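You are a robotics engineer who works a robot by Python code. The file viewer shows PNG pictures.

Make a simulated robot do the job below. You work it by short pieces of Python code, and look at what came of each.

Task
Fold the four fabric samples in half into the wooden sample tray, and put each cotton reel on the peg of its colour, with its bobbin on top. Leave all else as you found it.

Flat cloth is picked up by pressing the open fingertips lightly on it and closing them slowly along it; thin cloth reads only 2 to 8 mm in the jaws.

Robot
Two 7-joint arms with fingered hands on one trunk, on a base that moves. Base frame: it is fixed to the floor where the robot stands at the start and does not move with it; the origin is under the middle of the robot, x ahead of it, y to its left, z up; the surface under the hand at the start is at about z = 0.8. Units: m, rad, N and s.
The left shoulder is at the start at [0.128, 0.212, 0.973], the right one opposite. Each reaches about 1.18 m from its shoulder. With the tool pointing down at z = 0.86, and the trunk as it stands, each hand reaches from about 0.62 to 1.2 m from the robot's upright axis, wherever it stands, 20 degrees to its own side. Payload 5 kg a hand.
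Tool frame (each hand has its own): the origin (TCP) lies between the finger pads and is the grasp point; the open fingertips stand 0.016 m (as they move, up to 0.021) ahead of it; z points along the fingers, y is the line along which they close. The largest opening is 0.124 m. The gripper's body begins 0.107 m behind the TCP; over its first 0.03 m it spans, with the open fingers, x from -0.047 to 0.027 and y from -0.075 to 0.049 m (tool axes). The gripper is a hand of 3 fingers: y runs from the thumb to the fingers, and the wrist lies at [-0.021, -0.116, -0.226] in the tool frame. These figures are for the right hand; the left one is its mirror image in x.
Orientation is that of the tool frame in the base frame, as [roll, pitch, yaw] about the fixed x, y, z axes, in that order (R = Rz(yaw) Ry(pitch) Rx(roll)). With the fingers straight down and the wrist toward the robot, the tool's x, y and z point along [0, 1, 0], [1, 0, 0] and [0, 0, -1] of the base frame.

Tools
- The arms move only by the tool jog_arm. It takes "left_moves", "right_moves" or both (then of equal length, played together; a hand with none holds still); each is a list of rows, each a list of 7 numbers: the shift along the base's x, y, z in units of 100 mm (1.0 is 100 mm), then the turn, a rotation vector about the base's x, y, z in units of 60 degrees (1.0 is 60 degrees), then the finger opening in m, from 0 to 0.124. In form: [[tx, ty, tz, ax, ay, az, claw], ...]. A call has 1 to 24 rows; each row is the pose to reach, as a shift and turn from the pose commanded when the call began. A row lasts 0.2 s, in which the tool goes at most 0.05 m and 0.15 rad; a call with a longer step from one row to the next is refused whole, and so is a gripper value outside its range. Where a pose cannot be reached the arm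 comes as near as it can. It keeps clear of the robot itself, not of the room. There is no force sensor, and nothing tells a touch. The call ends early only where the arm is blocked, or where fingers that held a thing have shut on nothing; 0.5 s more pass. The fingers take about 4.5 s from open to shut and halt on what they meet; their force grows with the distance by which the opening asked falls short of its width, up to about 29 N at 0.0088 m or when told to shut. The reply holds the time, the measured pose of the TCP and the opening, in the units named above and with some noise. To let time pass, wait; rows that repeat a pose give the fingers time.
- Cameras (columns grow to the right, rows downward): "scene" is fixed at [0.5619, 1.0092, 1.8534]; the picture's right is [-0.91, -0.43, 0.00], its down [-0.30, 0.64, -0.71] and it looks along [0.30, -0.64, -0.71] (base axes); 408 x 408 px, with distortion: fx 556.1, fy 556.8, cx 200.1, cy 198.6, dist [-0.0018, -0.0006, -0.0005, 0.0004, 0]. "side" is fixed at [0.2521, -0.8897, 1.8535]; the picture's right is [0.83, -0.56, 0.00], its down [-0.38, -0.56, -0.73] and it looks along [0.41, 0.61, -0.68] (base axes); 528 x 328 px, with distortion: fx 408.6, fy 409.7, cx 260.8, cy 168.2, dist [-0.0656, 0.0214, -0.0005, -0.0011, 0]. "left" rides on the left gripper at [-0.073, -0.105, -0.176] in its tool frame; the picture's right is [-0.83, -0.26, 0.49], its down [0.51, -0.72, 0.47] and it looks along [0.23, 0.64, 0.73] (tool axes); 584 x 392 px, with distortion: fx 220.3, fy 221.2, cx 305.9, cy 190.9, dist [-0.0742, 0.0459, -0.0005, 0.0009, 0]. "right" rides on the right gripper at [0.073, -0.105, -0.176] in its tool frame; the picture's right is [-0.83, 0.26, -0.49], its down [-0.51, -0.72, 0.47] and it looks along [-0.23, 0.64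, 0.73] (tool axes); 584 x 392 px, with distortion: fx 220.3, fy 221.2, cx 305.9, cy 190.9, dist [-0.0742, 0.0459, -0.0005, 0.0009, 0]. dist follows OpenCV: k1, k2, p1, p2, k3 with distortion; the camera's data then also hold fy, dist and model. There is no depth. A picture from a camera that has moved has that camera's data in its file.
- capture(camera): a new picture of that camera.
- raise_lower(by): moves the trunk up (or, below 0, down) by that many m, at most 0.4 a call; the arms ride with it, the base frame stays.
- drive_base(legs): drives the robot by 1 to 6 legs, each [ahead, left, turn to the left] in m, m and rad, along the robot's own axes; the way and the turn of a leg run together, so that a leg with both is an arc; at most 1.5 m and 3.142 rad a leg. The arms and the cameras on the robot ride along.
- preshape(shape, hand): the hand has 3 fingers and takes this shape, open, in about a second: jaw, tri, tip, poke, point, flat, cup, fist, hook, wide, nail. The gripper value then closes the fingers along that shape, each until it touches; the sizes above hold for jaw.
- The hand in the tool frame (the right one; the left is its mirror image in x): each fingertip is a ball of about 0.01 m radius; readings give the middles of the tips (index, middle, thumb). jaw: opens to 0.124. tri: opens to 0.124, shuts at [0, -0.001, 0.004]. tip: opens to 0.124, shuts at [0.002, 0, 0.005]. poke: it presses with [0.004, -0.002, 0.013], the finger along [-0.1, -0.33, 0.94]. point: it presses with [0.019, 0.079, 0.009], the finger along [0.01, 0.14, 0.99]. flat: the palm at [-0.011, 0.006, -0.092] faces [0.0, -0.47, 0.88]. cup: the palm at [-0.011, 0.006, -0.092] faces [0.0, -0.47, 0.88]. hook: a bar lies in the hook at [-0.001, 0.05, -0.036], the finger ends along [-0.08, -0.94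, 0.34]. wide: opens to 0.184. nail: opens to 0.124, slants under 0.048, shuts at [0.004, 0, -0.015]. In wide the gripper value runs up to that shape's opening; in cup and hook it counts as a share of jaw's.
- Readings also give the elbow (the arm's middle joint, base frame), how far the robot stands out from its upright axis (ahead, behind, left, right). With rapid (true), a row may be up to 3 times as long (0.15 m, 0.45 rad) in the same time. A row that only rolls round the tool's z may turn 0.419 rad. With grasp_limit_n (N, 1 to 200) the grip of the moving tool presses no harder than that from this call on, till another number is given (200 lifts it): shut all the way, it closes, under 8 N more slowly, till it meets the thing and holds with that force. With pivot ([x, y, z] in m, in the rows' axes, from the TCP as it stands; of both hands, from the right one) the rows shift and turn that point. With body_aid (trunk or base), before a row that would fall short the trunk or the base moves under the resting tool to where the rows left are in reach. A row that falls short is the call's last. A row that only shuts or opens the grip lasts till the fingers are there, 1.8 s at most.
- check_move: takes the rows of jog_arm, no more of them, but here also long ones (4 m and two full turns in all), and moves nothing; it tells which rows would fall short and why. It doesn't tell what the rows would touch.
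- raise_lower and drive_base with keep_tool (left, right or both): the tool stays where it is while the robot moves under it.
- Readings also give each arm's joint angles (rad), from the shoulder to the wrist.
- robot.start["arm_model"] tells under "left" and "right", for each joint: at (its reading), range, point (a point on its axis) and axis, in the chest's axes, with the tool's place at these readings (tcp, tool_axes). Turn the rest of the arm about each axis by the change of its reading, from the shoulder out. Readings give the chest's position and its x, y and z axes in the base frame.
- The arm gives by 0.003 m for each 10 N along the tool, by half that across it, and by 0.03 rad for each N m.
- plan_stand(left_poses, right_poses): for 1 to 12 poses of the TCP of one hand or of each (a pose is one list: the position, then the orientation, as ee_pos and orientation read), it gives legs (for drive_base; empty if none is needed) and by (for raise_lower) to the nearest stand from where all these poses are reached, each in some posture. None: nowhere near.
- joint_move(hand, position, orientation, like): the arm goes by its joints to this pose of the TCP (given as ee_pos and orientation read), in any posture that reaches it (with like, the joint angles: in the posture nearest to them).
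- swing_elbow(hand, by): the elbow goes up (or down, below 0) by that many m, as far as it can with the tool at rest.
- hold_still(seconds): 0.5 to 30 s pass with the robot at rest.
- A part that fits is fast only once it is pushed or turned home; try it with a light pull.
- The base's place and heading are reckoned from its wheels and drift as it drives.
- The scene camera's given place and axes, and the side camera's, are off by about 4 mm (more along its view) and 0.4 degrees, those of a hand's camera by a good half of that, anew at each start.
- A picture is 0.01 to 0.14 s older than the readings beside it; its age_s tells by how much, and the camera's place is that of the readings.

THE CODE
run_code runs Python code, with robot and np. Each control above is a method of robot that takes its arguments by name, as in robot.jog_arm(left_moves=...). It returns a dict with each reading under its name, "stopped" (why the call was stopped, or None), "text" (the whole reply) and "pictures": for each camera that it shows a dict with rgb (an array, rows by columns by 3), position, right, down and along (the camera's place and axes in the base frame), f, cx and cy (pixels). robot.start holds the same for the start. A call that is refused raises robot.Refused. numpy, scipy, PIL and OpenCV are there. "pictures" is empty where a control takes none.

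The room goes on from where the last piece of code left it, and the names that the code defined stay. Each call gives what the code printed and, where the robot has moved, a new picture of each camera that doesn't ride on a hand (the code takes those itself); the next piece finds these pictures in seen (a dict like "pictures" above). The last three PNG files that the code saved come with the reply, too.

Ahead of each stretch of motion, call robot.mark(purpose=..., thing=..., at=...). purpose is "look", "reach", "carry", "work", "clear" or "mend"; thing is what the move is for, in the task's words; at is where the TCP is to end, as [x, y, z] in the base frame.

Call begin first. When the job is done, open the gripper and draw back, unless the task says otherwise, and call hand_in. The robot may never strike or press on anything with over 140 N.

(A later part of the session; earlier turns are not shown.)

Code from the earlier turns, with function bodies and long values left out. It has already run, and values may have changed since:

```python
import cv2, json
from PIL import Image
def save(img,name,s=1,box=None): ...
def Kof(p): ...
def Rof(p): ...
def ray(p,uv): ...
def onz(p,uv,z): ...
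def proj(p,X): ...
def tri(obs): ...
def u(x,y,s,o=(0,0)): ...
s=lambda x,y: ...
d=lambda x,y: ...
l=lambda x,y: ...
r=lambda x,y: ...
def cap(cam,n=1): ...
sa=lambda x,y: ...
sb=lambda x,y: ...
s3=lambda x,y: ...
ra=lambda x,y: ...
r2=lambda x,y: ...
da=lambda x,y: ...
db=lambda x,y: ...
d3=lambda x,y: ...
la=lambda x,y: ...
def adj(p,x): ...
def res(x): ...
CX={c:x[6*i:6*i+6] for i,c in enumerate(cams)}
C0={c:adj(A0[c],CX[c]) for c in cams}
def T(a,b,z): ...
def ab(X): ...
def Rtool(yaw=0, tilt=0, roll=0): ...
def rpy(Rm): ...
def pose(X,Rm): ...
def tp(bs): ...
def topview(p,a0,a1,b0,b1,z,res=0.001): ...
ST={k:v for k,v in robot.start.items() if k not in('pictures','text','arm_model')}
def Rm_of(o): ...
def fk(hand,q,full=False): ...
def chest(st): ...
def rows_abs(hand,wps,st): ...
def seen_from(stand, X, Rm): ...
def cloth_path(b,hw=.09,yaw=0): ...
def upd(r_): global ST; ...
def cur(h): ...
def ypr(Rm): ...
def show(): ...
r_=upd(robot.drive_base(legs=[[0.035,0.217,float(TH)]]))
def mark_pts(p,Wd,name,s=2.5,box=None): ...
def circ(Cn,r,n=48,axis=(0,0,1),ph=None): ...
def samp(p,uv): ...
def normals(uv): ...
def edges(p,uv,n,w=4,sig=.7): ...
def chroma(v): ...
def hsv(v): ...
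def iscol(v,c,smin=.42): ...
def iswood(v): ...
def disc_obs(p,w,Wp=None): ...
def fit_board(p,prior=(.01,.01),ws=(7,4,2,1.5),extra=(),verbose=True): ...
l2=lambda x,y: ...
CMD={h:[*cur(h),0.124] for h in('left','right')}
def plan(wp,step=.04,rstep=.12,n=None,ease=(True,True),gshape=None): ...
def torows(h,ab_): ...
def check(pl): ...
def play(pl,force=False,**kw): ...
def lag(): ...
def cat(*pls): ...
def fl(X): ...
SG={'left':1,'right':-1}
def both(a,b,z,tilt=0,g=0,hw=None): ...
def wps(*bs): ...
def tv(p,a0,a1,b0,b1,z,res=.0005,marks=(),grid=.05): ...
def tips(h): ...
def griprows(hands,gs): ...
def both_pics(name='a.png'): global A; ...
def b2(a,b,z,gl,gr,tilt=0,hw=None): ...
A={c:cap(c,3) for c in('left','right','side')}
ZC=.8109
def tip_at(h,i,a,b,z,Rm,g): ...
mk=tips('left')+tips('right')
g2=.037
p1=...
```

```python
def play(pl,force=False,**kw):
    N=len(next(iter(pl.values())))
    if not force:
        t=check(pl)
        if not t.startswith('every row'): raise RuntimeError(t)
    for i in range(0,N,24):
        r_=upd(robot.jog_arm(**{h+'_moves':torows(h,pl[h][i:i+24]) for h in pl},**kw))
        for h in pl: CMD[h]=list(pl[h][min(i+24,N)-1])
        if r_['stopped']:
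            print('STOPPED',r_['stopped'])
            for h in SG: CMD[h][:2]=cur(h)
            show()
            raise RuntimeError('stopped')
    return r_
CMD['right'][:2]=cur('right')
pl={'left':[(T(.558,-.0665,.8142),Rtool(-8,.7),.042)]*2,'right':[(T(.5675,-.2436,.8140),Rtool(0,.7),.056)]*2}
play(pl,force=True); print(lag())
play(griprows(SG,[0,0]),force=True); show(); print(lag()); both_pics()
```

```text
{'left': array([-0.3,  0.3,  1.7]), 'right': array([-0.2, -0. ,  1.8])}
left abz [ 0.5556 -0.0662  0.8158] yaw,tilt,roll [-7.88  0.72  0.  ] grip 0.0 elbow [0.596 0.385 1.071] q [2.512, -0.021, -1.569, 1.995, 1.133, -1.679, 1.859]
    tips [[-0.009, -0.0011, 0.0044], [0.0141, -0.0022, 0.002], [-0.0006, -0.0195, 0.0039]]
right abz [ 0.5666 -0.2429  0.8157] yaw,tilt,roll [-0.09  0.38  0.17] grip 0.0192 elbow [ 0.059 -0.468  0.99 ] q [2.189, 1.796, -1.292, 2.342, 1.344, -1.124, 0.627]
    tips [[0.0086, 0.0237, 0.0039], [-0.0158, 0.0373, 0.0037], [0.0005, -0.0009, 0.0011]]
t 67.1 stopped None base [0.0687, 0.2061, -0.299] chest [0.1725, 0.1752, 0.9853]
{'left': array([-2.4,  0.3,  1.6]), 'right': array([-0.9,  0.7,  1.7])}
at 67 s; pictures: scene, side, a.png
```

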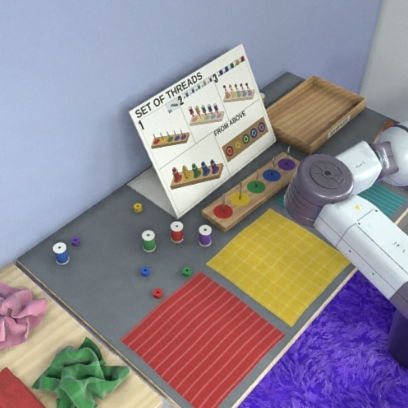

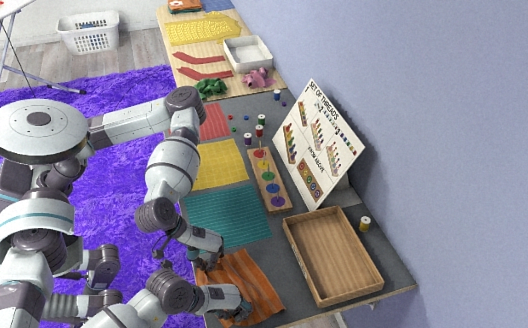

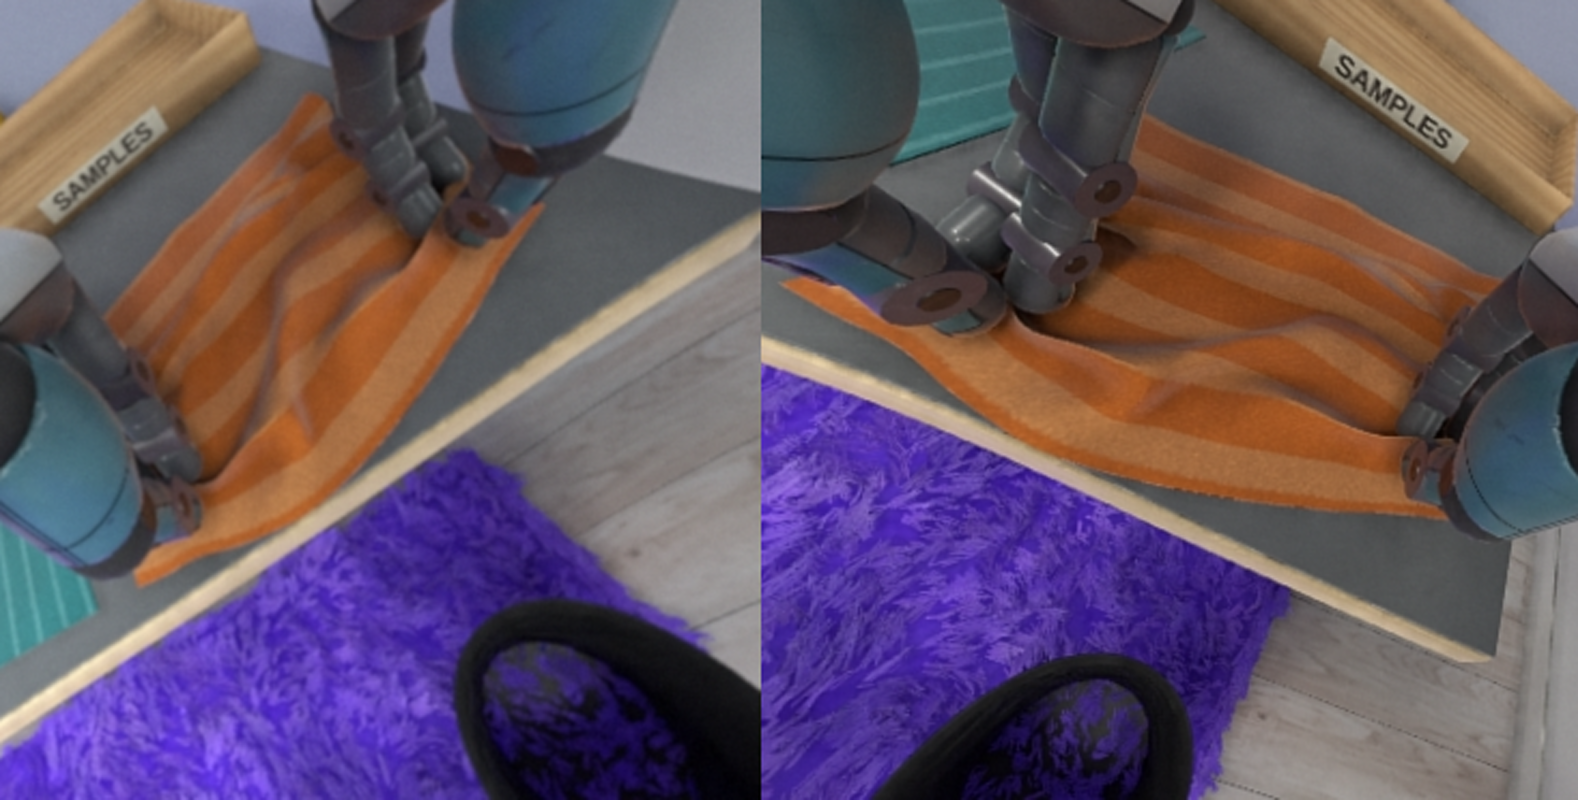

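```python
pl={'right':[(T(.571,-.2436,.8150),Rtool(0,1.2),.027)]*2}
play(pl,force=True); print(lag(),ST['right_grip_width'],ST['right_fingertips'])
play(griprows(['right'],[0,0]),force=True); show(); print(lag()); both_pics()
```

```text
{'left': array([-2.1,  0.4,  1.7]), 'right': array([0.4, 0.4, 0.9])} 0.0276 [[0.0073, 0.0216, 0.0048], [-0.016, 0.0211, 0.0056], [0.0007, -0.0236, 0.0029]]
left abz [ 0.5558 -0.0661  0.8159] yaw,tilt,roll [-8.    0.78  0.  ] grip 0.0 elbow [0.596 0.385 1.071] q [2.512, -0.021, -1.569, 1.995, 1.131, -1.679, 1.859]
    tips [[-0.009, -0.0011, 0.0044], [0.0141, -0.0022, 0.002], [-0.0015, -0.0189, 0.0031]]
right abz [ 0.5697 -0.2429  0.8161] yaw,tilt,roll [0.02 1.01 0.23] grip 0.0 elbow [ 0.06  -0.468  0.99 ] q [2.185, 1.796, -1.293, 2.34, 1.335, -1.114, 0.63]
    tips [[0.0089, -0.0022, 0.0034], [-0.0163, -0.0022, 0.0032], [-0.001, -0.0145, 0.0024]]
t 73.2 stopped None base [0.0686, 0.2061, -0.299] chest [0.1725, 0.1753, 0.9854]
{'left': array([-2.2,  0.4,  1.7]), 'right': array([-1.3,  0.7,  1.1])}
at 73 s; pictures: scene, side, a.png
```

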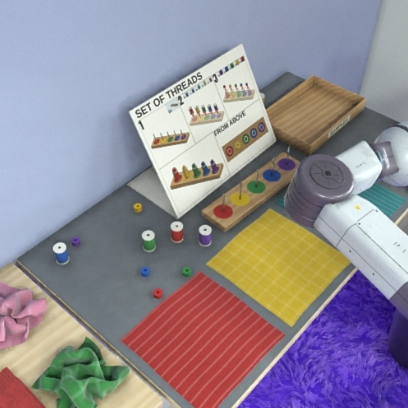

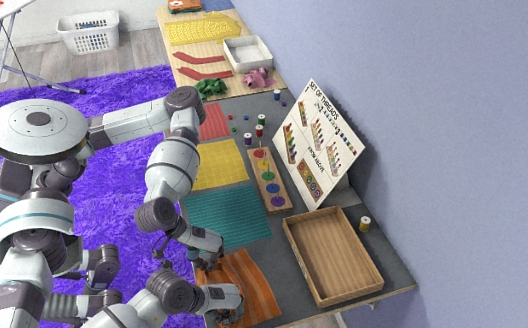

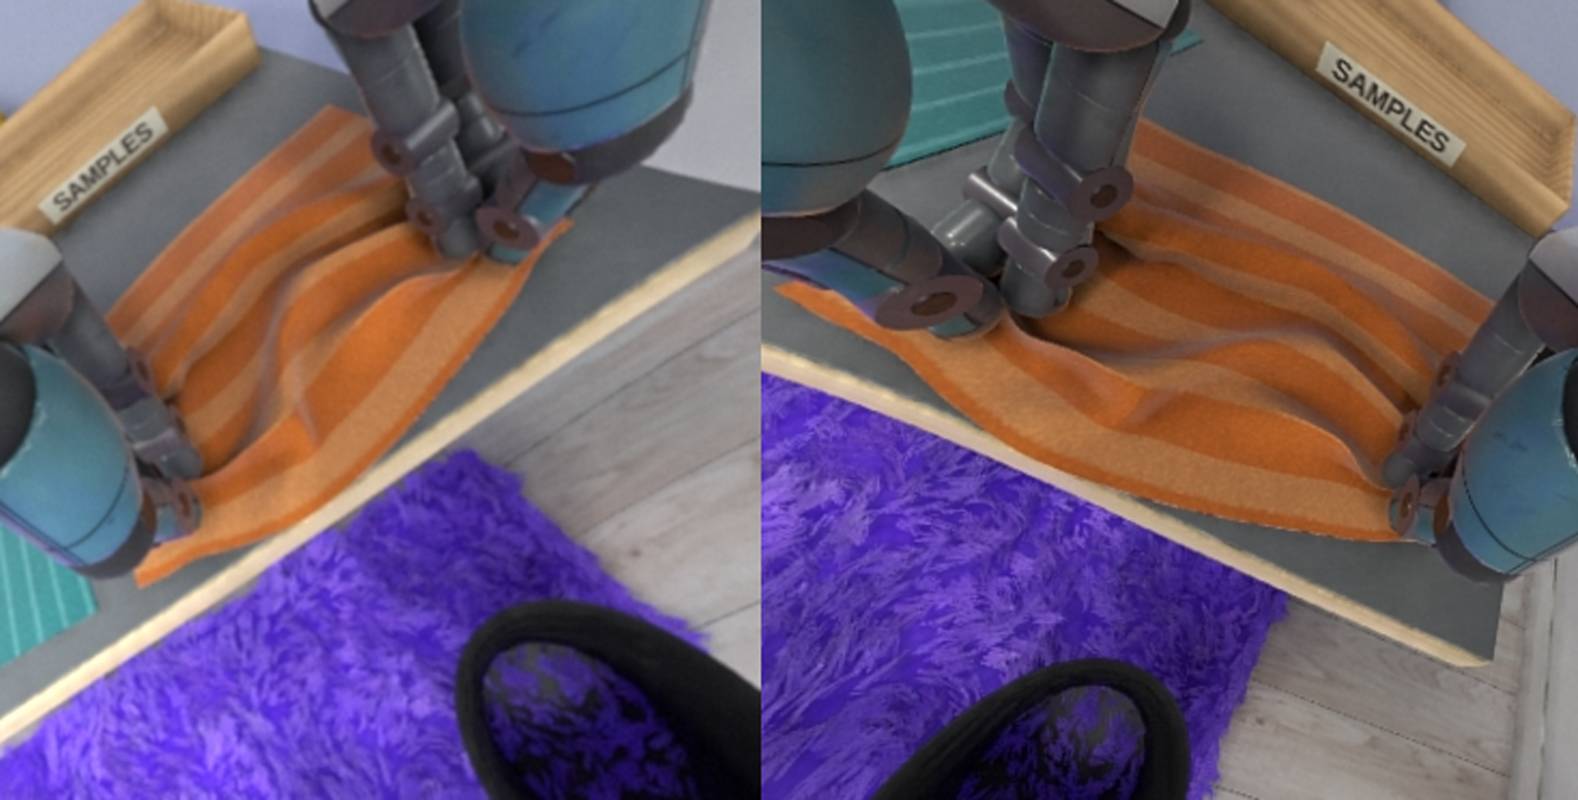

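```python
robot.mark(purpose='carry',thing='orange fabric sample',at=fl(T(.76,-.22,1.05)))
pl=plan(wps({'left':(T(.563,-.066,.84),Rtool(-6,.7),0),'right':(T(.571,-.2436,.84),Rtool(0,1),0)},both(.60,-.155,.90,0,0,.089)),step=.014)
play(pl); show(); print(lag()); both_pics()
```

```text
left abz [ 0.599  -0.0655  0.8986] yaw,tilt,roll [ 0.02  0.09 -0.11] grip 0.0 elbow [0.585 0.387 1.112] q [2.597, -0.017, -1.477, 1.852, 1.253, -1.756, 1.822]
    tips [[-0.009, -0.0011, 0.0044], [0.0135, -0.0028, 0.0016], [-0.0015, -0.0189, 0.0031]]
right abz [ 0.5999 -0.2441  0.8986] yaw,tilt,roll [0.08 0.09 0.23] grip 0.0 elbow [ 0.117 -0.472  0.987] q [2.234, 1.67, -1.122, 2.225, 1.463, -1.319, 0.586]
    tips [[0.0077, 0.0002, 0.004], [-0.0172, -0.0018, 0.0024], [-0.0011, -0.0131, 0.0033]]
t 75.9 stopped None base [0.0687, 0.2061, -0.299] chest [0.1735, 0.1744, 0.9842]
{'left': array([-1. ,  0.5, -1.4]), 'right': array([-0.1, -0.1, -1.4])}
at 76 s; pictures: scene, side, a.png
```

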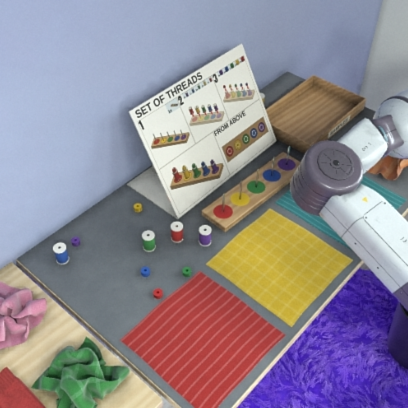

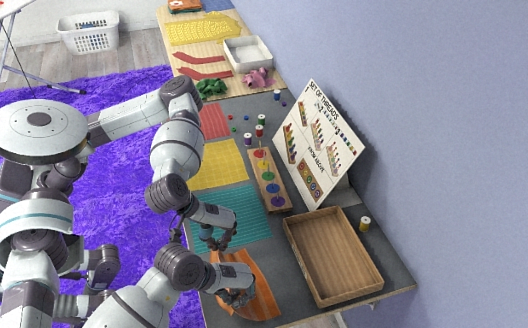

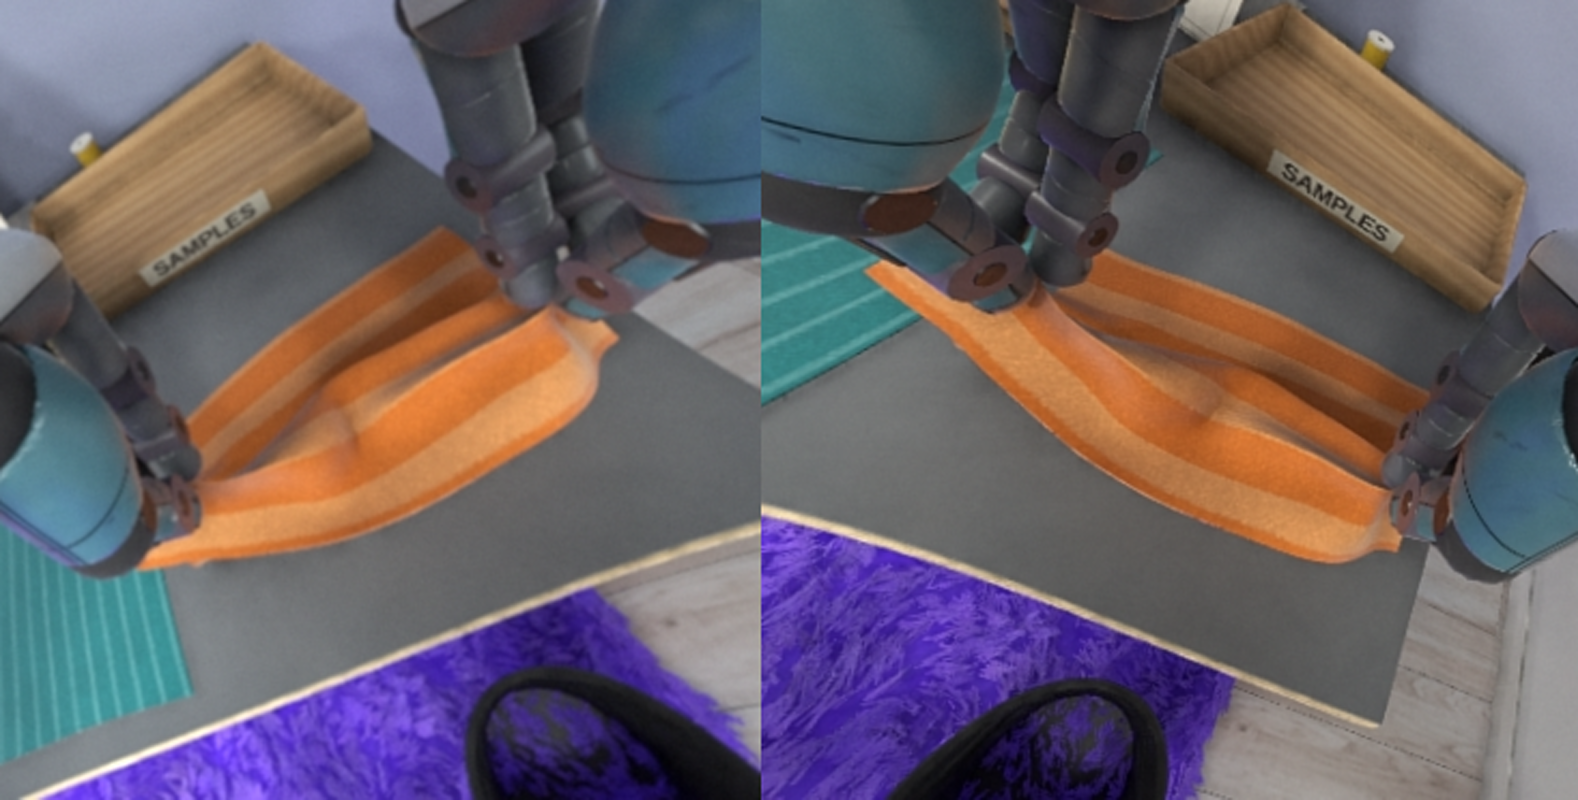

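```python
BT=-.131
pl=plan(wps(both(.65,-.152,.99,0,0,.091),both(.72,-.142,1.045,0,0,.092),both(.80,BT,1.05,0,0,.092)),step=.025); print(len(pl['left']))
play(pl); show(); print(lag()); both_pics()
def fixed_pics(name='c.png'):
    global F
    F={c:cap(c,2) for c in('scene','side')}
    a=cv2.resize(F['side']['rgb'][150:328,230:420],None,fx=5,fy=5,interpolation=cv2.INTER_CUBIC)
    b=cv2.resize(F['scene']['rgb'][20:198,258:408],None,fx=5,fy=5,interpolation=cv2.INTER_CUBIC)
    Image.fromarray(np.hstack([a,b])).save(name)
fixed_pics()
```

```text
13
left abz [ 0.7999 -0.0387  1.0483] yaw,tilt,roll [ 0.02  0.09 -0.11] grip 0.0 elbow [0.57  0.394 1.154] q [2.683, -0.003, -1.403, 1.307, 1.269, -1.656, 1.274]
    tips [[-0.009, -0.0011, 0.0044], [0.0135, -0.0028, 0.0016], [-0.0015, -0.0189, 0.0031]]
right abz [ 0.7999 -0.2226  1.0485] yaw,tilt,roll [ 0.02 -0.21 -0.11] grip 0.0 elbow [ 0.363 -0.41   1.019] q [2.433, 1.121, -1.075, 1.641, 1.356, -1.614, 0.463]
    tips [[0.0077, 0.0002, 0.004], [-0.0172, -0.0018, 0.0024], [-0.0011, -0.0131, 0.0033]]
t 82.1 stopped None base [0.0687, 0.2061, -0.299] chest [0.1734, 0.1746, 0.9849]
{'left': array([-0.1,  0.3, -1.7]), 'right': array([-0.1,  0.4, -1.5])}
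at 84 s; pictures: scene, side, a.png, c.png
```

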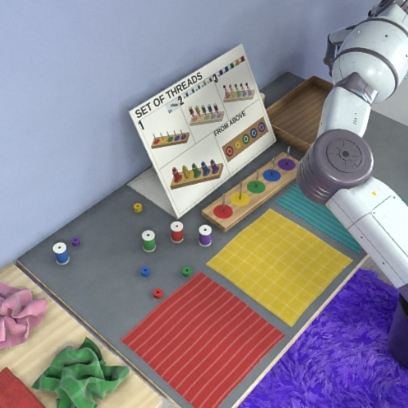

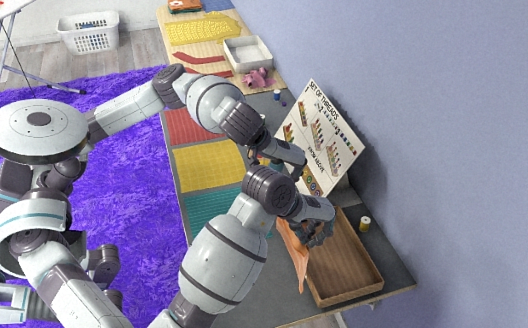

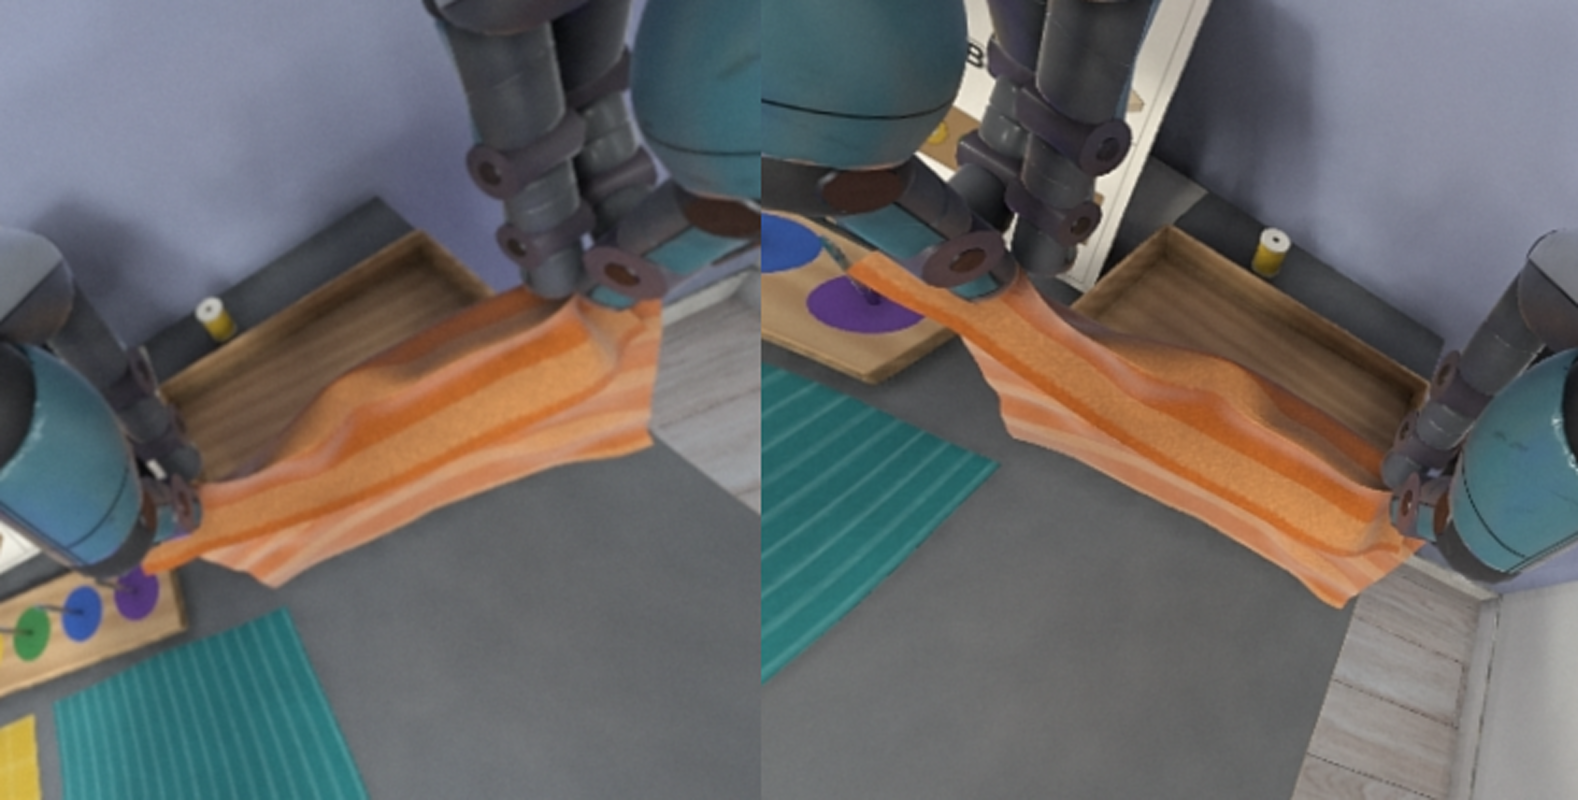

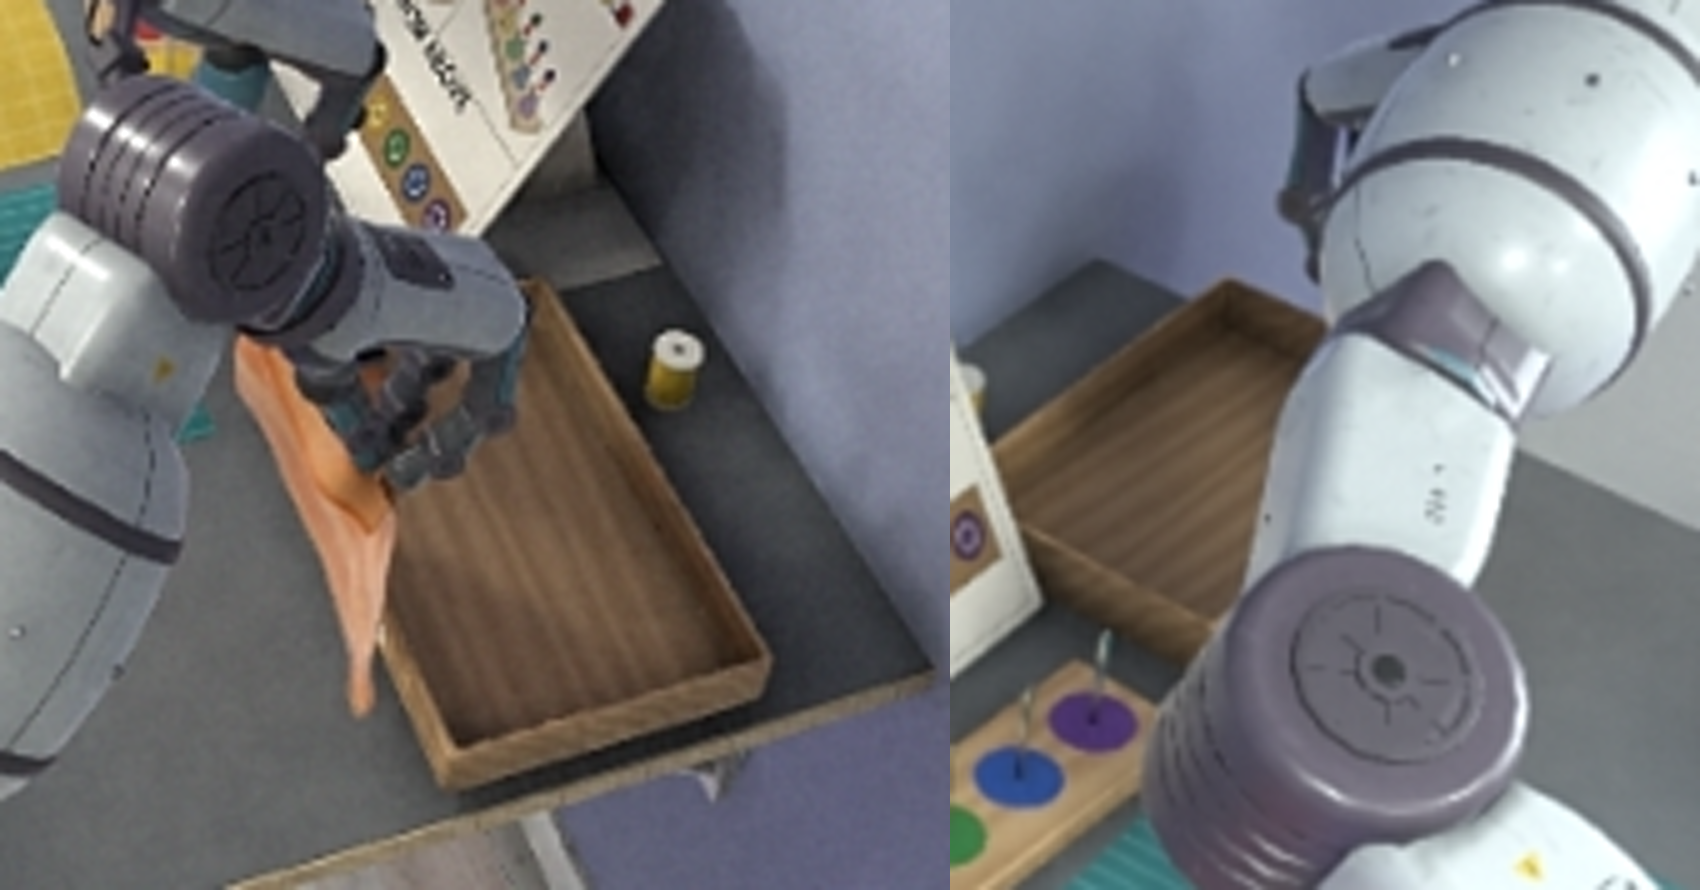

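```python
for h in SG: CMD[h][:2]=cur(h)
def bp(x,y):
    return (A['left'],u(x,y,2.15,(230,20))) if x<761 else (A['right'],u(x-761,y,2.15,(0,20)))
def fp(x,y):
    return (adj(F['side'],CX['side']),u(x,y,5,(230,150))) if x<950 else (adj(F['scene'],CX['scene']),u(x-950,y,5,(258,20)))
for nme,o in {'LL':[bp(275,588),bp(1012,437)],'LR':[bp(652,445),bp(1340,607),fp(362,718)],'trayFR':[bp(420,229),fp(772,655),fp(1230,277)],'reel':[bp(210,310),bp(1274,241),fp(679,349)]}.items():
    X,e=tri(o); print(nme,ab(X),e)
# tray floor: inner far-right and far-left bottom corners
X,e=tri([(C0['scene'],sb(860,178)[1]),(C0['side'],da(893,800)[1])]); print(ab(X),e)
for nme,uv in {'in FL top':da(612,262),'in NL top':da(247,351),'in NR top':da(497,910),'in FR top':da(921,780)}.items(): print(nme,ab(onz(C0['side'],uv[1],.838)))
for z in (.806,.809,.812):
    print(z,ab(onz(C0['side'],da(607,308)[1],z)),ab(onz(C0['side'],da(268,392)[1],z)),ab(onz(C0['scene'],sb(858,176)[1],z)))
```

```text
LL [ 0.7892 -0.0079  0.819 ] [array([-0.7, -2.3]), array([-2.4,  2. ])]
LR [ 0.7688 -0.2644  0.8675] [array([-3.1, -6.8]), array([-2.2,  1. ]), array([-2. ,  0.7])]
trayFR [ 1.0149 -0.2826  0.8409] [array([ 0.7, -2. ]), array([-1.2,  0.2]), array([-0.8,  0.4])]
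reel [ 1.0722 -0.0652  0.8417] [array([ 0. , -1.5]), array([-1.5,  0.6]), array([0. , 0.1])]
[ 1.0066 -0.2736  0.8133] [array([-0.3, -0.3]), array([-0.4,  0.3])]
in FL top [1.0085 0.014  0.838 ]
in NL top [0.8246 0.0135 0.838 ]
in NR top [ 0.8242 -0.282   0.838 ]
in FR top [ 1.0115 -0.2803  0.838 ]
0.806 [1.0097 0.0126 0.806 ] [0.8359 0.0121 0.806 ] [ 1.012  -0.2835  0.806 ]
0.809 [1.0083 0.0104 0.809 ] [0.8349 0.0099 0.809 ] [ 1.0098 -0.2795  0.809 ]
0.812 [1.0068 0.0081 0.812 ] [0.834  0.0076 0.812 ] [ 1.0076 -0.2754  0.812 ]
at 84 s; pictures: none, as the robot has not moved
```

```python
for z in (.84,.85,.86,.87): print(z,ab(onz(*bp(275,588),z)),ab(onz(*bp(1012,437),z)))
robot.mark(purpose='work',thing='orange fabric sample (fold into the tray)',at=fl(T(.92,BT-.092,.826)))
hw=.092
pl=plan(wps(both(.85,BT,1.045,0,0,hw),both(.872,BT,1.015,0,0,hw),both(.885,BT,.992,0,0,hw),both(.935,BT,.945,0,0,hw)),step=.016); print(len(pl['left']))
play(pl); show(); both_pics(); fixed_pics()
def tray_view(z=.812,name='b.png'):
    Image.fromarray(np.hstack([tv(A[c],.79,1.04,-.31,.04,z,res=.00045) for c in('left','right')])).save(name)
tray_view()
```

```text
0.84 [ 0.7805 -0.0128  0.84  ] [ 0.7881 -0.0157  0.84  ]
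0.85 [ 0.7783 -0.0154  0.85  ] [ 0.7857 -0.0192  0.85  ]
0.86 [ 0.776  -0.0179  0.86  ] [ 0.7832 -0.0227  0.86  ]
0.87 [ 0.7738 -0.0205  0.87  ] [ 0.7808 -0.0262  0.87  ]
14
left abz [ 0.934  -0.0395  0.9456] yaw,tilt,roll [0.02 0.09 0.29] grip 0.0 elbow [0.587 0.349 1.086] q [2.536, -0.098, -1.487, 0.974, 1.161, -1.443, 1.075]
    tips [[-0.009, -0.0011, 0.0044], [0.0135, -0.0028, 0.0016], [-0.0015, -0.0189, 0.0031]]
right abz [ 0.9351 -0.2239  0.9452] yaw,tilt,roll [0.08 0.09 0.29] grip 0.0 elbow [ 0.433 -0.364  0.989] q [2.304, 0.956, -1.131, 1.36, 1.244, -1.395, 0.356]
    tips [[0.0077, 0.0002, 0.004], [-0.0172, -0.0018, 0.0024], [-0.0011, -0.0131, 0.0033]]
t 87.0 stopped None base [0.0687, 0.2061, -0.299] chest [0.1729, 0.1745, 0.9864]
at 88 s; pictures: scene, side, a.png, c.png, b.png
```

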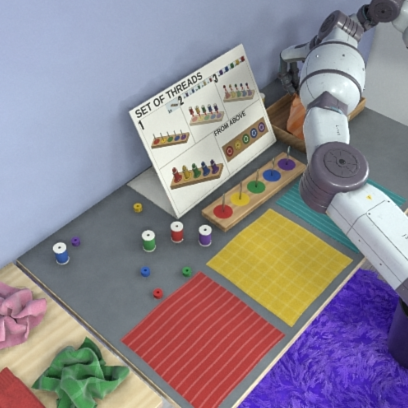

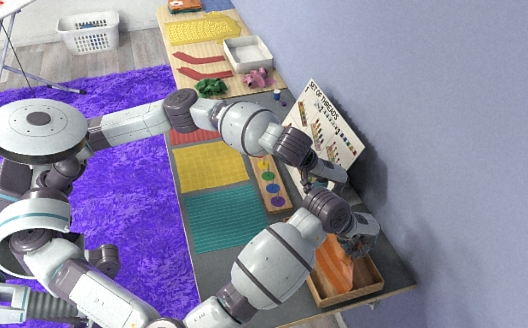

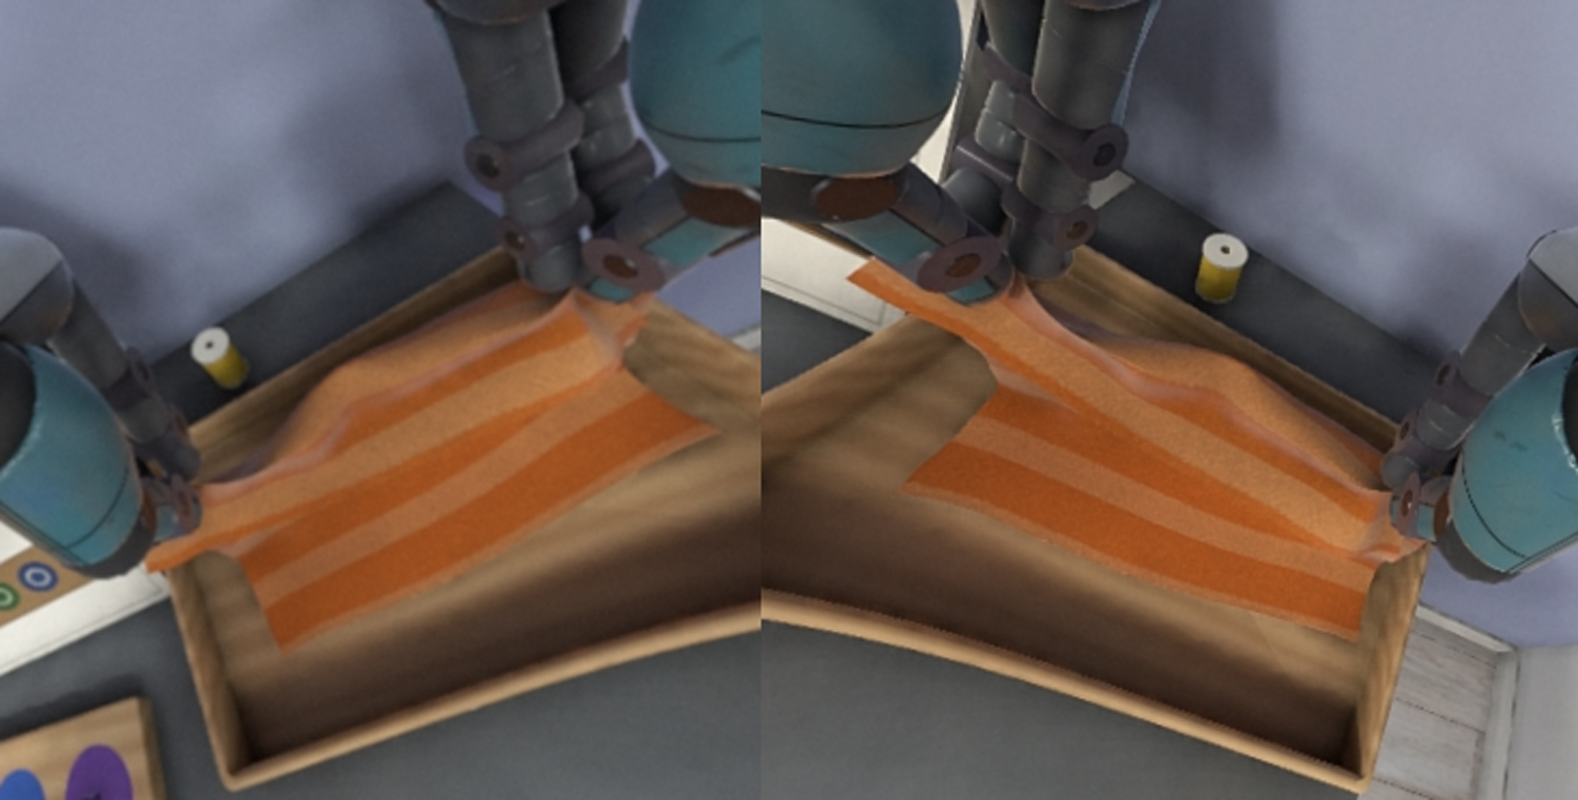

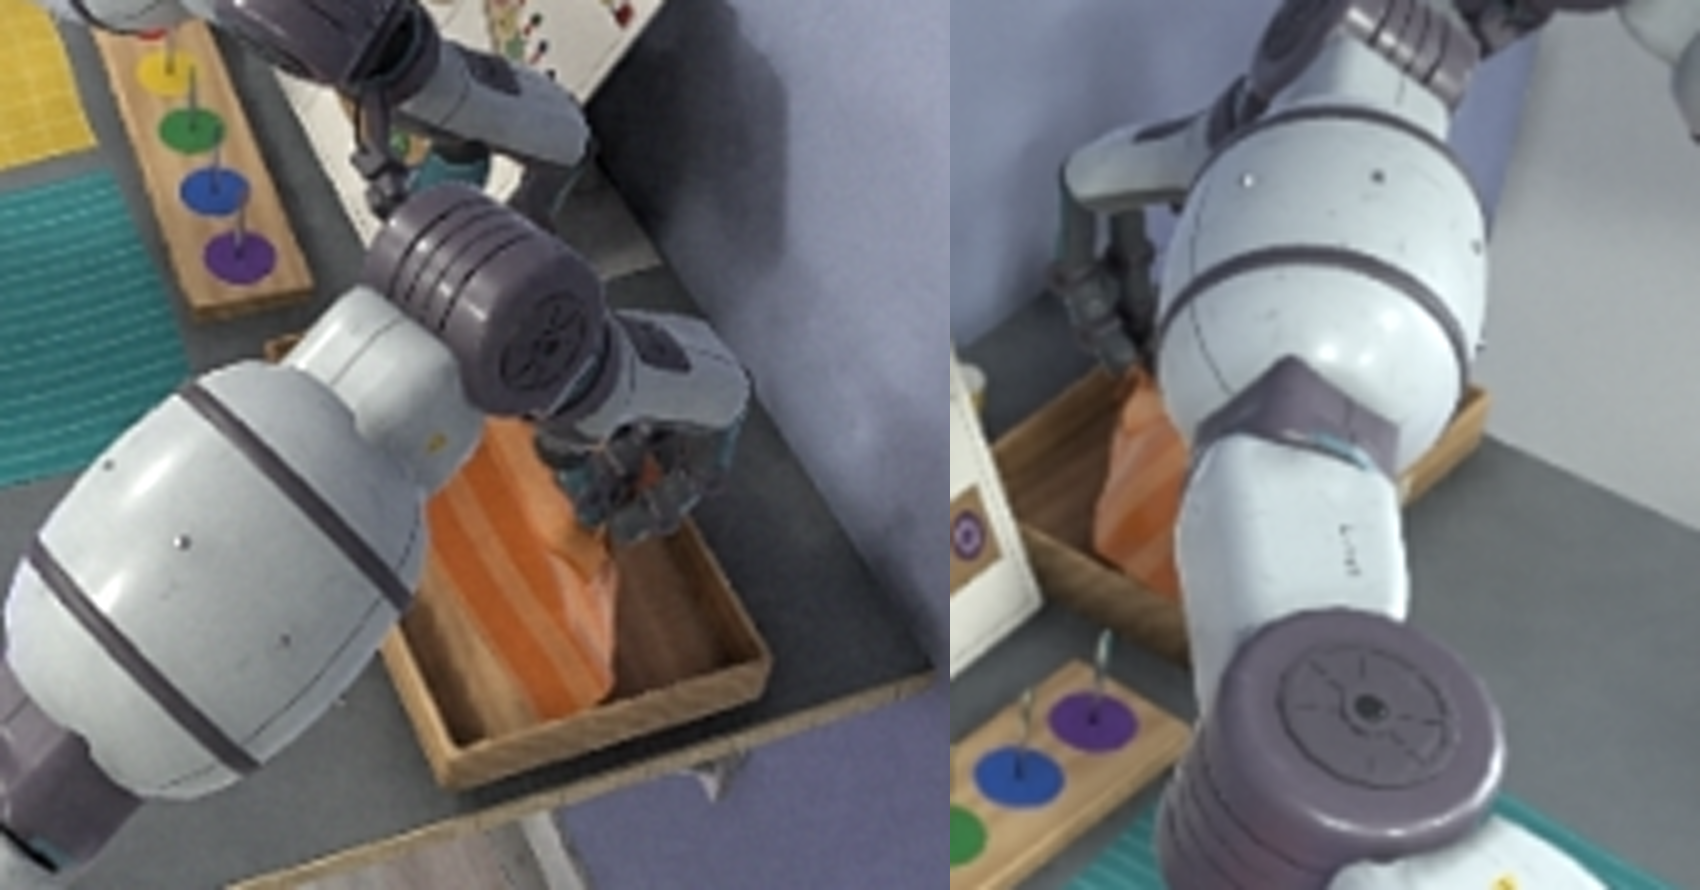

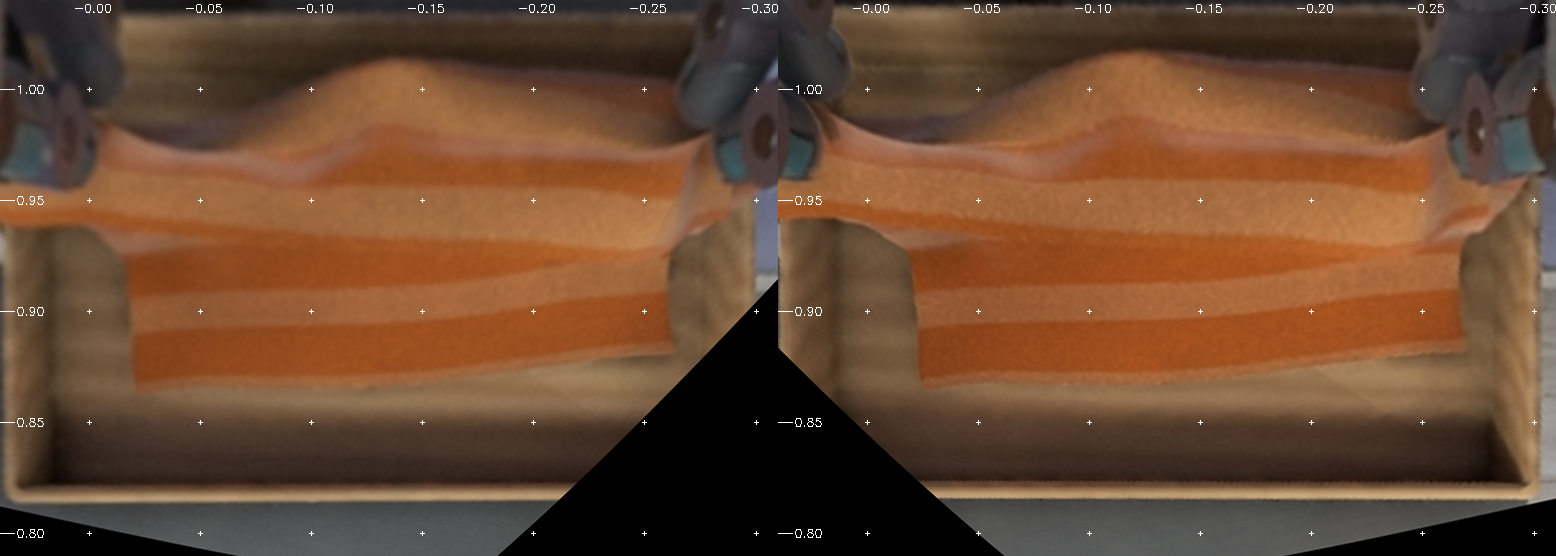

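```python
def lr(al,zl,ar,zr,tilt=0,g=0,b=None,hw=.092):
    b=BT if b is None else b
    return {'left':(T(al,b+hw,zl),Rtool(0,tilt),g),'right':(T(ar,b-hw,zr),Rtool(0,tilt),g)}
pl=plan(wps(lr(.975,.908,.98,.90),lr(.998,.882,1.004,.872),lr(.985,.868,.995,.858),lr(.955,.848,.975,.843)),step=.013); print(len(pl['left']))
play(pl); show(); both_pics(); fixed_pics(); tray_view()
```

```text
14
left abz [ 0.9547 -0.0391  0.8487] yaw,tilt,roll [ 0.02 -0.26  0.17] grip 0.0 elbow [0.597 0.349 1.036] q [2.436, -0.098, -1.555, 0.969, 1.112, -1.347, 1.11]
    tips [[-0.009, -0.0011, 0.0044], [0.0135, -0.0028, 0.0016], [-0.0015, -0.0189, 0.0031]]
right abz [ 0.9751 -0.2229  0.8431] yaw,tilt,roll [0.14 0.09 0.11] grip 0.0 elbow [ 0.446 -0.354  0.95 ] q [2.187, 0.922, -1.164, 1.295, 1.201, -1.241, 0.346]
    tips [[0.0077, 0.0002, 0.004], [-0.0172, -0.0018, 0.0024], [-0.0011, -0.0131, 0.0033]]
t 90.9 stopped None base [0.0687, 0.2061, -0.299] chest [0.1731, 0.1746, 0.9855]
at 91 s; pictures: scene, side, a.png, c.png, b.png
```

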